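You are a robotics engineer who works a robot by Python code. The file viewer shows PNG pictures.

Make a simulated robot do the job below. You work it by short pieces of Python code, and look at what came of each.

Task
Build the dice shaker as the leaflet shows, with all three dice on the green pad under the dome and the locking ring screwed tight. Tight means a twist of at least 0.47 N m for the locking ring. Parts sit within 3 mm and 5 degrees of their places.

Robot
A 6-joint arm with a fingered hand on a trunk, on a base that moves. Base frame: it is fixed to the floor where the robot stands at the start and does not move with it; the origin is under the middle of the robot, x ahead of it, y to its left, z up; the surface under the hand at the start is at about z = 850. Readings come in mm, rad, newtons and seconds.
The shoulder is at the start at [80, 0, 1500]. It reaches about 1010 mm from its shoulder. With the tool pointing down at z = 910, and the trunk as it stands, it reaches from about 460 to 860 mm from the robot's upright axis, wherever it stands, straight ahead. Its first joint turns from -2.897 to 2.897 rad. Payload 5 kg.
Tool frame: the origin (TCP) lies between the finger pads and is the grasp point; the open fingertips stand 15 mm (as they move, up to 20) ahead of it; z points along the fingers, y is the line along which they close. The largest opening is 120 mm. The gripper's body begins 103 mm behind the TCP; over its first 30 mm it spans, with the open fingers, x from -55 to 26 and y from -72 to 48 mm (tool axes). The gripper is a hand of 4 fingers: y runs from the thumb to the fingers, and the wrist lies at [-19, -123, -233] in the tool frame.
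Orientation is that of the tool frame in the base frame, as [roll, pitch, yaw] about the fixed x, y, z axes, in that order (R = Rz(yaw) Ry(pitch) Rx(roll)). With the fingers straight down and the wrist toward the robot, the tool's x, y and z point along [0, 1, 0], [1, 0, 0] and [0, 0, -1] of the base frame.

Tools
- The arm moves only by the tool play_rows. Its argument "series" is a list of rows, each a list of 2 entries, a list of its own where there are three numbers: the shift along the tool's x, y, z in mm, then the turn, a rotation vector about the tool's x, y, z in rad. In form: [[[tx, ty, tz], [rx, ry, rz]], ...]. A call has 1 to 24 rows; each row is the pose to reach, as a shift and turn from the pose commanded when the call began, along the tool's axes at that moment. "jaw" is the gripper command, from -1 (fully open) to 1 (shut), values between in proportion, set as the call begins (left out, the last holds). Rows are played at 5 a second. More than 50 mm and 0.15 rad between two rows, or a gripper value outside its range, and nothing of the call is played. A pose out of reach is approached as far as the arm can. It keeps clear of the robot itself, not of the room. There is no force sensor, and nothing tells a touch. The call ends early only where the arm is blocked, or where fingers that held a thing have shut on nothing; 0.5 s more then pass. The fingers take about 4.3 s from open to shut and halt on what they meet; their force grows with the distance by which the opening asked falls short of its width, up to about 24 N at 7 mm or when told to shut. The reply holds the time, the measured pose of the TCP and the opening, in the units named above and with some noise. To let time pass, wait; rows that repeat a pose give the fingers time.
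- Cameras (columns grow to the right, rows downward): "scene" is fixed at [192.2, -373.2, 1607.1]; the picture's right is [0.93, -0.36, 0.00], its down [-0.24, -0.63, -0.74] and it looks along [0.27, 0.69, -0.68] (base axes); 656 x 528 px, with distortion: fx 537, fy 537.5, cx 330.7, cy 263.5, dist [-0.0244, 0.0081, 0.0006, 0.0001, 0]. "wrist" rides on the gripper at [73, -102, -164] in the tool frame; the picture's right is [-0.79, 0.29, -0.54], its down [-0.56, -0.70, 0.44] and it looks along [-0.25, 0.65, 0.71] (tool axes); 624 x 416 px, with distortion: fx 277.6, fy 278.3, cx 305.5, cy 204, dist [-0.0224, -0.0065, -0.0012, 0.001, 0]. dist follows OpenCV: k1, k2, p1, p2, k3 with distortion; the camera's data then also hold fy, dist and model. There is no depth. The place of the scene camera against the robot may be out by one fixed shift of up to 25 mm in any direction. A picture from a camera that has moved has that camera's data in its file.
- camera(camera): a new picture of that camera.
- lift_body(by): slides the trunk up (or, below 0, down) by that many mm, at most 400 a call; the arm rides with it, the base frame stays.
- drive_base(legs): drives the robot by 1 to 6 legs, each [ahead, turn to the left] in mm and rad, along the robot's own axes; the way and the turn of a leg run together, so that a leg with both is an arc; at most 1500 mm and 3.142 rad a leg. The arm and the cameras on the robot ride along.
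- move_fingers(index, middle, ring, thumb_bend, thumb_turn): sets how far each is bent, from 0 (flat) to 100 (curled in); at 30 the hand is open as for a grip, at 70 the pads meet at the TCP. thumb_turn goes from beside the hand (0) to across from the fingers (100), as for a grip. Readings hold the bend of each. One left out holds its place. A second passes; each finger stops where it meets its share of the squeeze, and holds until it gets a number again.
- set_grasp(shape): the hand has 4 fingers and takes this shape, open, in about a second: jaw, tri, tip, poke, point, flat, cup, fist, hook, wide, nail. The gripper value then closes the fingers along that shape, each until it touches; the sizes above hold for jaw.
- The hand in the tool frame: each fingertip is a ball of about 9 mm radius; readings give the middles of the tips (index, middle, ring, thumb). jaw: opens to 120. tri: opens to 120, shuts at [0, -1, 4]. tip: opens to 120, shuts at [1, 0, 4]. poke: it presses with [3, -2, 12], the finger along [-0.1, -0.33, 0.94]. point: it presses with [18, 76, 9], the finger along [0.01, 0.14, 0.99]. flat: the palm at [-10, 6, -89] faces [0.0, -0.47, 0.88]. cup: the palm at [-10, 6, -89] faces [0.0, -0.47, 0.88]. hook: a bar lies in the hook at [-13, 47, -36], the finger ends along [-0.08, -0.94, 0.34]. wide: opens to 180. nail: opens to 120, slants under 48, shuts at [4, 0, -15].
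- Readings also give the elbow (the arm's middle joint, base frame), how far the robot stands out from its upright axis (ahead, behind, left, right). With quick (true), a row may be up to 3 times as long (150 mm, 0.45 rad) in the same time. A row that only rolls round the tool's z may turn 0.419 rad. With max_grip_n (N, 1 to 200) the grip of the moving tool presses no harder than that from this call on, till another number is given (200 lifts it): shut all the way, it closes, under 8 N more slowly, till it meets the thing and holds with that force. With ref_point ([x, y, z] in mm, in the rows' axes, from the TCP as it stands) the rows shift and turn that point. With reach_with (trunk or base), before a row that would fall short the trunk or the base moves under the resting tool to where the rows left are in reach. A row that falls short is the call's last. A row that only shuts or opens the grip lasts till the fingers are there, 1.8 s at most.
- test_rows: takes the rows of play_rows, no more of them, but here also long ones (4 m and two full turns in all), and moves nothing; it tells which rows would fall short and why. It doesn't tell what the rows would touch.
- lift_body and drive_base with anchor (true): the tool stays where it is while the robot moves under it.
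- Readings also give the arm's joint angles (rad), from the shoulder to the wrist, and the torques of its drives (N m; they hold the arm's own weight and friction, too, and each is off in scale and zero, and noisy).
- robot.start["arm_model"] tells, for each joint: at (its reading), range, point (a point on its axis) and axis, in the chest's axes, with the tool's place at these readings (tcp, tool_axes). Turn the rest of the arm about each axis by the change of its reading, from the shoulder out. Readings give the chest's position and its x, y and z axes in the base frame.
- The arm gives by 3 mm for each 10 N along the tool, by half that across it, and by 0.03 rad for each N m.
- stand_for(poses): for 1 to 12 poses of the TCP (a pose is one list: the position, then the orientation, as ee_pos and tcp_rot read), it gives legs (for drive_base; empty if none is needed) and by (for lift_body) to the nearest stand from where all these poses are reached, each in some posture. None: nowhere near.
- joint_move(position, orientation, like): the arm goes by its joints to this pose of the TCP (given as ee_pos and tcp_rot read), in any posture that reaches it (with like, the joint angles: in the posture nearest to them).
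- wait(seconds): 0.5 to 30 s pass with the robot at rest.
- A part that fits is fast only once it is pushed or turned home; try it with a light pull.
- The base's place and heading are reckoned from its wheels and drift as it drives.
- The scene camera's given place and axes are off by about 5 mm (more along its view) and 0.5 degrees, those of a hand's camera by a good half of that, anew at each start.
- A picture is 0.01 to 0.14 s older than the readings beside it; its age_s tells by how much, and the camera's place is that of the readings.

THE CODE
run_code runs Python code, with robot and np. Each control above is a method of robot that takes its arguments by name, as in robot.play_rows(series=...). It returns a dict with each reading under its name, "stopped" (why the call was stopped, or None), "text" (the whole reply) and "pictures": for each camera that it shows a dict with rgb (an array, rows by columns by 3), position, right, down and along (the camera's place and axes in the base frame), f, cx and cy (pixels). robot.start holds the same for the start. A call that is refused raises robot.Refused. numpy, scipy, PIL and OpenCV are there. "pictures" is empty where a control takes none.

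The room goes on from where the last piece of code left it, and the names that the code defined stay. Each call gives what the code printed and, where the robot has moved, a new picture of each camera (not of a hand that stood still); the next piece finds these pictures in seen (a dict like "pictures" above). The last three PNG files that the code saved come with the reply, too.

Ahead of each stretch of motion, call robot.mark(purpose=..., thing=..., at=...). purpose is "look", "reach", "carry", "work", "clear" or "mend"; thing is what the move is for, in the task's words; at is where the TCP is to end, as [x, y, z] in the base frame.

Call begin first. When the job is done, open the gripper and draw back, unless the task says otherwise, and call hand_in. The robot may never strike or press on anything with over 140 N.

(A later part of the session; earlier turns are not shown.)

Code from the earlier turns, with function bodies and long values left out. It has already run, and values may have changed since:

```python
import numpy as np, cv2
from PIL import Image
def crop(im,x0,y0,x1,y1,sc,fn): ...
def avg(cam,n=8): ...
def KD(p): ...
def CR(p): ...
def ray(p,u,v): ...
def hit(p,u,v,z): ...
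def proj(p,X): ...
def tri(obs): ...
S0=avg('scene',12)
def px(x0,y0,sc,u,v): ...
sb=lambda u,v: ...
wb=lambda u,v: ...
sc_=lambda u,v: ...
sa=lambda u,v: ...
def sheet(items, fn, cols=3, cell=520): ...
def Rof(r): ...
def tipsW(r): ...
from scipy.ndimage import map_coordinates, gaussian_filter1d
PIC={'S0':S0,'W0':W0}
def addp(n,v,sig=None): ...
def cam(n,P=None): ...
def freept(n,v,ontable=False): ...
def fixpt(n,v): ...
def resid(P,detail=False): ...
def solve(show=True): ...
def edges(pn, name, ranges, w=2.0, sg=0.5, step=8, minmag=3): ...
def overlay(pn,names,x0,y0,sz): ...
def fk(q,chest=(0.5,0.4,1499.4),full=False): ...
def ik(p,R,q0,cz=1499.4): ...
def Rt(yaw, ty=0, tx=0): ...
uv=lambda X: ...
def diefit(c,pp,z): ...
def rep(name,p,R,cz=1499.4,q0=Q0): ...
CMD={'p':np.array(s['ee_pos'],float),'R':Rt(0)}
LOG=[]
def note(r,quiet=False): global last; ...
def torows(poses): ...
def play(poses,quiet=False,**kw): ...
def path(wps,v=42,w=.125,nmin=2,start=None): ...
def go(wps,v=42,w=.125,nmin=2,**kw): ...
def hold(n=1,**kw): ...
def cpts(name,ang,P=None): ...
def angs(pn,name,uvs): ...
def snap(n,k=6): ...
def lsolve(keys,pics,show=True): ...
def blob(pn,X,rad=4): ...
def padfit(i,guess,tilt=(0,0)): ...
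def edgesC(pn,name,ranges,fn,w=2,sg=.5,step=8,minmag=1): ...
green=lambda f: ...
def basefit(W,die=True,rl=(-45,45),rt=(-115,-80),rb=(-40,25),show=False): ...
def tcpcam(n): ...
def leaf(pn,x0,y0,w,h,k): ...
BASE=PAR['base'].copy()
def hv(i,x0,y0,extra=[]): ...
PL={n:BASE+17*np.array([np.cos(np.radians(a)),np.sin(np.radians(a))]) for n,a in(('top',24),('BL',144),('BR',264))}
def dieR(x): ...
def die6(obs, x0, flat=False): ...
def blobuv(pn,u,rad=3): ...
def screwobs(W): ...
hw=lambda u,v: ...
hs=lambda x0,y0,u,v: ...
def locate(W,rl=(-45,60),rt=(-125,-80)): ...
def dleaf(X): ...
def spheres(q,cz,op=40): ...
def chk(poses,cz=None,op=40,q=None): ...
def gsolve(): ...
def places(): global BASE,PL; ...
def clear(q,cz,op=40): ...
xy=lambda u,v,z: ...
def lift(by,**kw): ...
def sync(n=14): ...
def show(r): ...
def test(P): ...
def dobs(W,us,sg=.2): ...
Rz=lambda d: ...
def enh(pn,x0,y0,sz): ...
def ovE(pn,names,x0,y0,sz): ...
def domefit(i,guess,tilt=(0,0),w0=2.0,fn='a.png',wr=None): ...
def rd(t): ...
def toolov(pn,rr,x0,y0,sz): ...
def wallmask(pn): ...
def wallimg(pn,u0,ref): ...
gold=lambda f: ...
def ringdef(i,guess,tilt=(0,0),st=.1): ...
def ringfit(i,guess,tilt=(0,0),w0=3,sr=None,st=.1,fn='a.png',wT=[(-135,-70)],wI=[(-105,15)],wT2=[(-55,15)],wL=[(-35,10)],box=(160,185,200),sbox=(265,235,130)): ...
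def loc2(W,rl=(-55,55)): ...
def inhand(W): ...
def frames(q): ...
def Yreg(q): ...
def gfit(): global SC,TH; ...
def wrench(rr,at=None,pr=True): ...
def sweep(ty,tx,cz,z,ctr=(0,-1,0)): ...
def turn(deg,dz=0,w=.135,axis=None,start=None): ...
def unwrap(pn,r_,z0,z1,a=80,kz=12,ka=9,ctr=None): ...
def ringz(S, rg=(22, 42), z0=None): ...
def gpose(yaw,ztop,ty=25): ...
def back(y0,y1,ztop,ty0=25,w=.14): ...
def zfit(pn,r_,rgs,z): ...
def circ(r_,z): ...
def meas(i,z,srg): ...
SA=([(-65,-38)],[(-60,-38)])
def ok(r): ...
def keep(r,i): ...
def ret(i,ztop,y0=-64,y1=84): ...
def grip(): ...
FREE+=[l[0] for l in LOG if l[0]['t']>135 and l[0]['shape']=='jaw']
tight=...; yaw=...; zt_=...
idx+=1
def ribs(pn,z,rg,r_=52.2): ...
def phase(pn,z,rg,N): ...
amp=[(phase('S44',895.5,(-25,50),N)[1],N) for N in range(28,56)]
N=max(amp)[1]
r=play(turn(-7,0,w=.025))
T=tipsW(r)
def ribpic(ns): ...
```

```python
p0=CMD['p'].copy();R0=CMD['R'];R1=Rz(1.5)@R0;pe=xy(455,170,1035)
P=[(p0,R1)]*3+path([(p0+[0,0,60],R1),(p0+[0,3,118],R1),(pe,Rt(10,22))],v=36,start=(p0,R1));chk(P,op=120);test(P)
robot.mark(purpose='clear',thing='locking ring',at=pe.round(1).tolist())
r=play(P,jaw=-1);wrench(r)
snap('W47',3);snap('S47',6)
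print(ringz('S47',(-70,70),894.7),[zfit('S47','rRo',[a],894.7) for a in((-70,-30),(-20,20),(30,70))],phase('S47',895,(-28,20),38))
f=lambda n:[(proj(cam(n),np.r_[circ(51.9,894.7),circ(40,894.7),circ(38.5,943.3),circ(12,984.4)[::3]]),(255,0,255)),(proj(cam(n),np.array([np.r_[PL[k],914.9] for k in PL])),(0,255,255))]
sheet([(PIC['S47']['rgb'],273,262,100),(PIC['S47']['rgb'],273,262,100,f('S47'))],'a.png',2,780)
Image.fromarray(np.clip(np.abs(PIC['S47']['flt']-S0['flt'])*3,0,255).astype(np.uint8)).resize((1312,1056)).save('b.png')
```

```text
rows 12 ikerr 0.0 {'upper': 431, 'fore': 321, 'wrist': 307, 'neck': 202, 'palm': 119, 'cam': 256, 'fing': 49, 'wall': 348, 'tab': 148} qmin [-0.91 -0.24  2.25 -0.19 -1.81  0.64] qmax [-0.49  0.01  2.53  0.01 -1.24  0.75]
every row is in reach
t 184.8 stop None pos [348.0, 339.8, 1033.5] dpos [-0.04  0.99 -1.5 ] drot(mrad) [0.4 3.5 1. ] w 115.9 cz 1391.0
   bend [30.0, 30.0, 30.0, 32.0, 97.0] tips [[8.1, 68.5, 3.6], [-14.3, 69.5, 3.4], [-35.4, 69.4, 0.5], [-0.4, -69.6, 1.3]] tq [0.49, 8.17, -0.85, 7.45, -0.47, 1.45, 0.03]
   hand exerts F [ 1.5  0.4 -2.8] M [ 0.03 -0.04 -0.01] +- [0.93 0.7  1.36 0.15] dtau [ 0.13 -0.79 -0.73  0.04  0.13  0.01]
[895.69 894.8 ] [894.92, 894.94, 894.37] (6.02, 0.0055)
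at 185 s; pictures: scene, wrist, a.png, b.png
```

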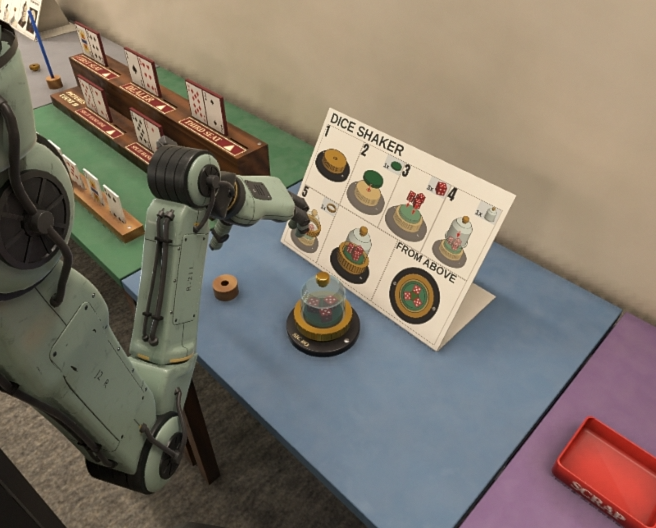

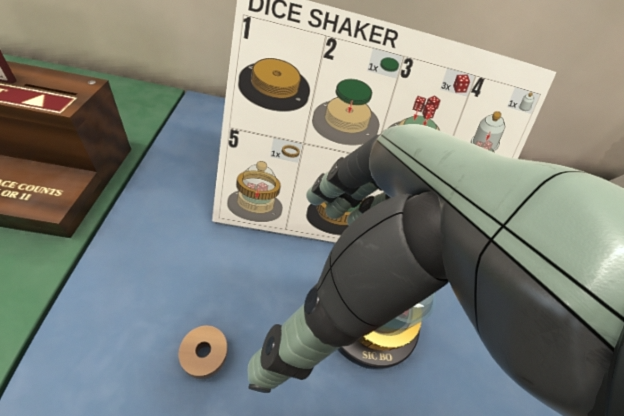

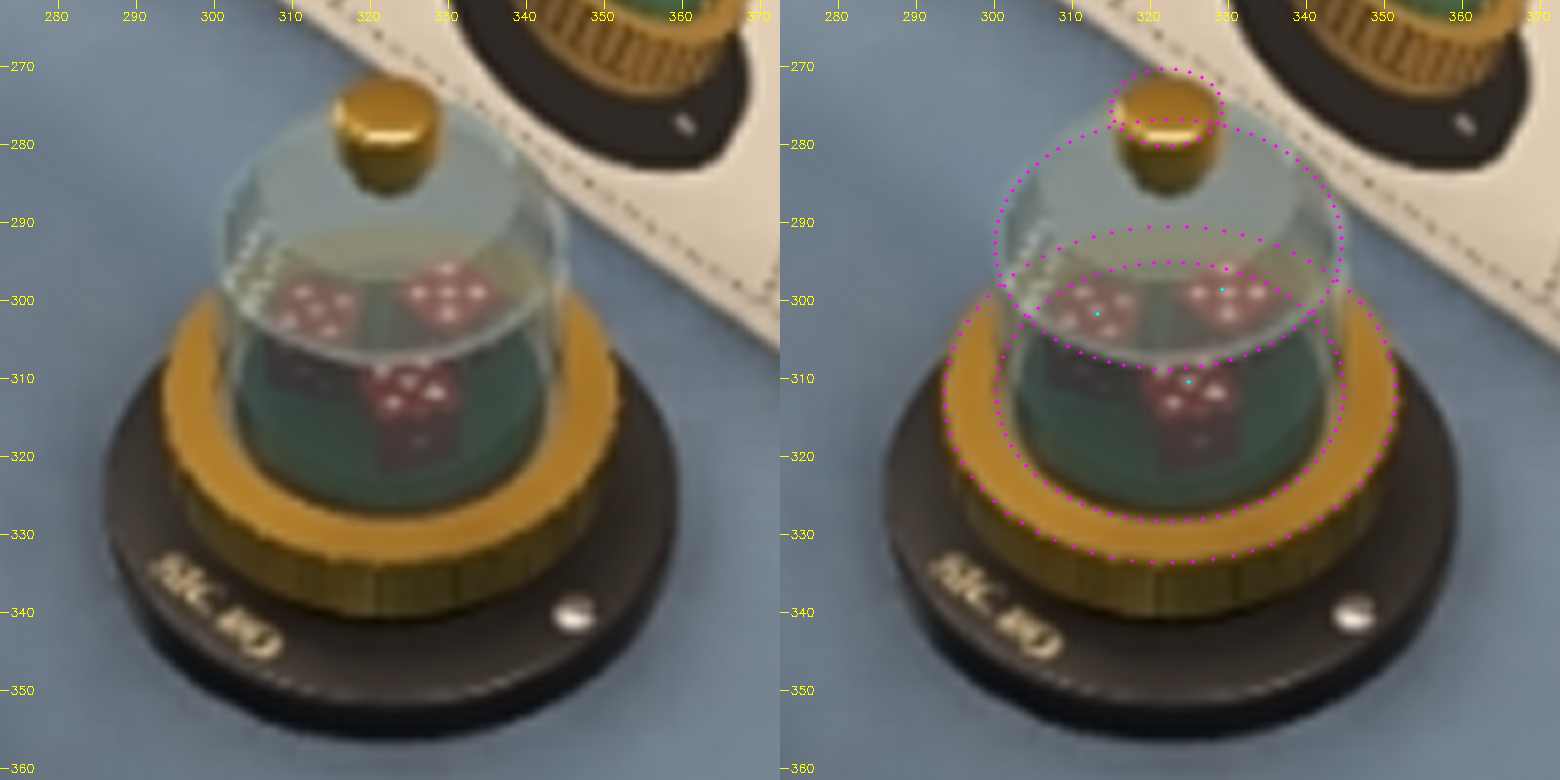

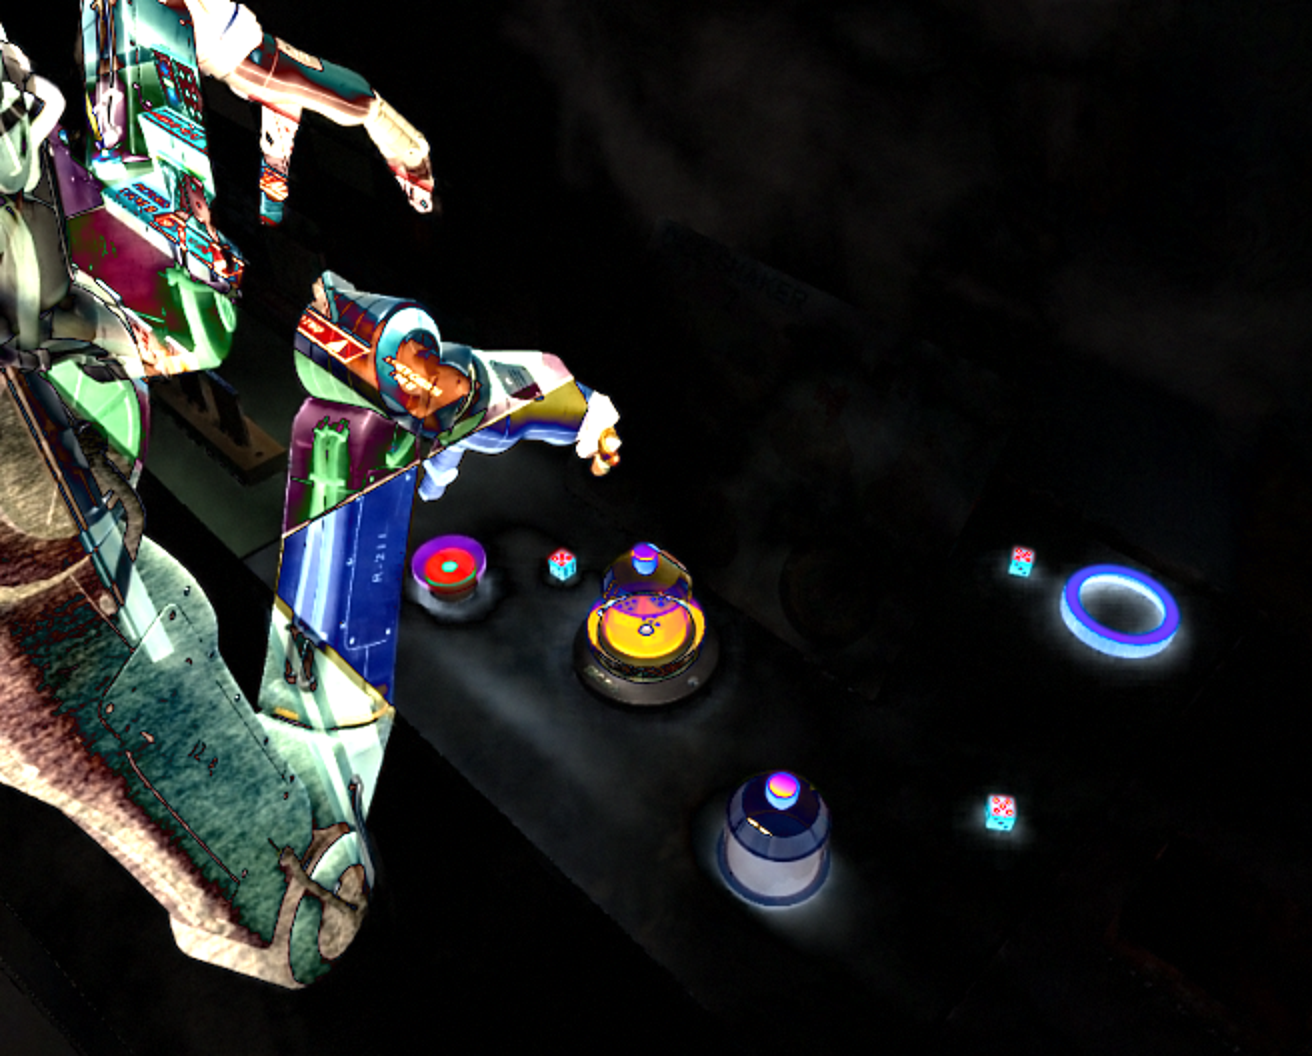

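```python
ribpic(('S44','S45','S46','S47'))
L=leaf('W36',120,0,130,135,8);Image.fromarray(L).save('b.png')
```

```text
at 185 s; pictures: a.png, b.png
```

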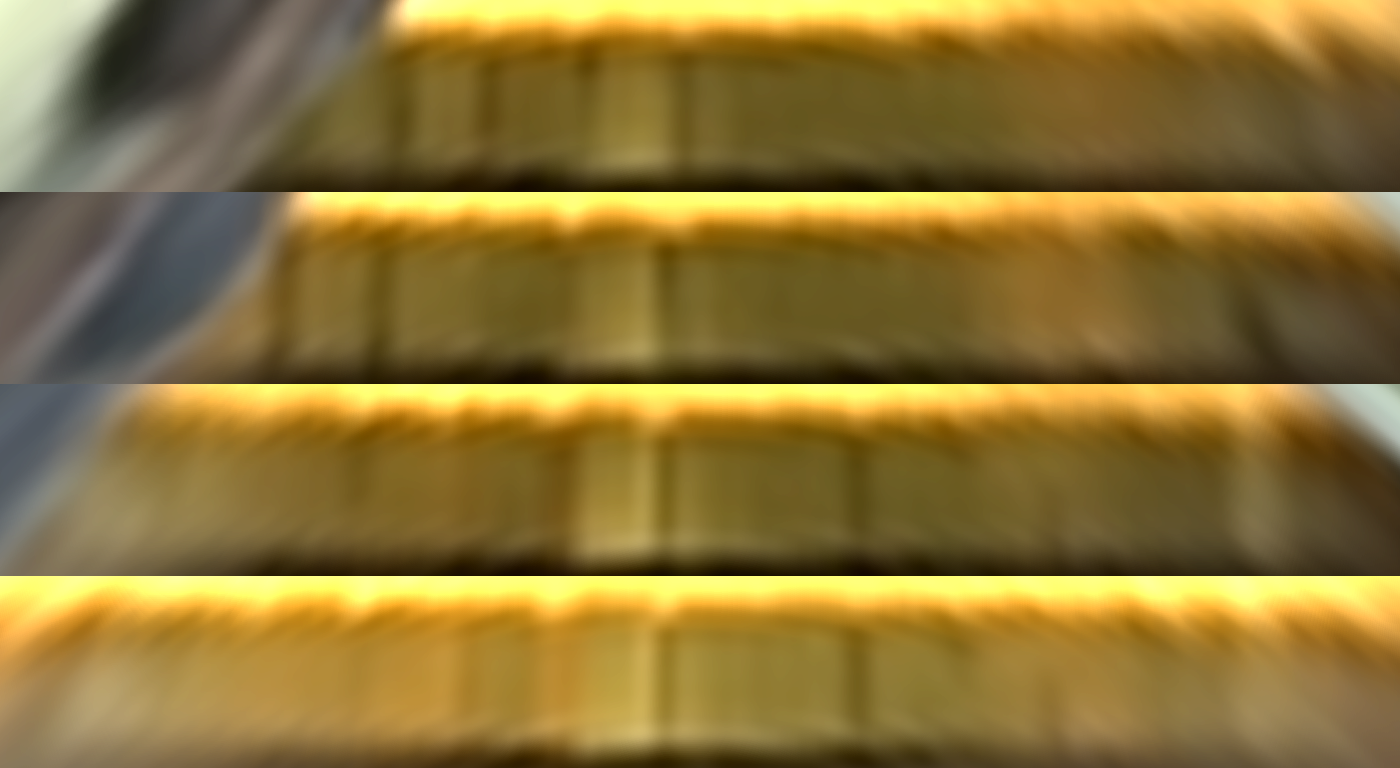

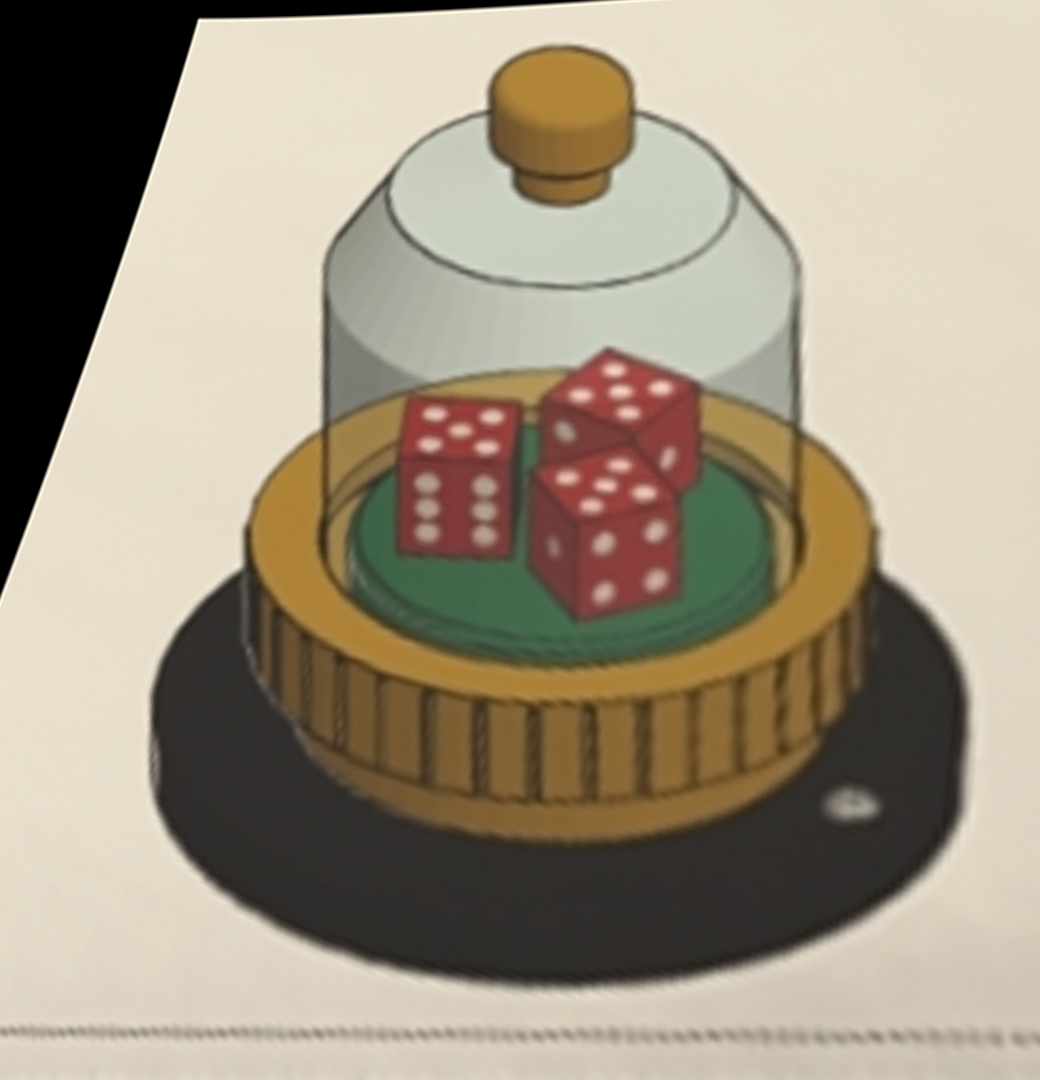

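Request:
hand_in()

```text
Handed in.
```

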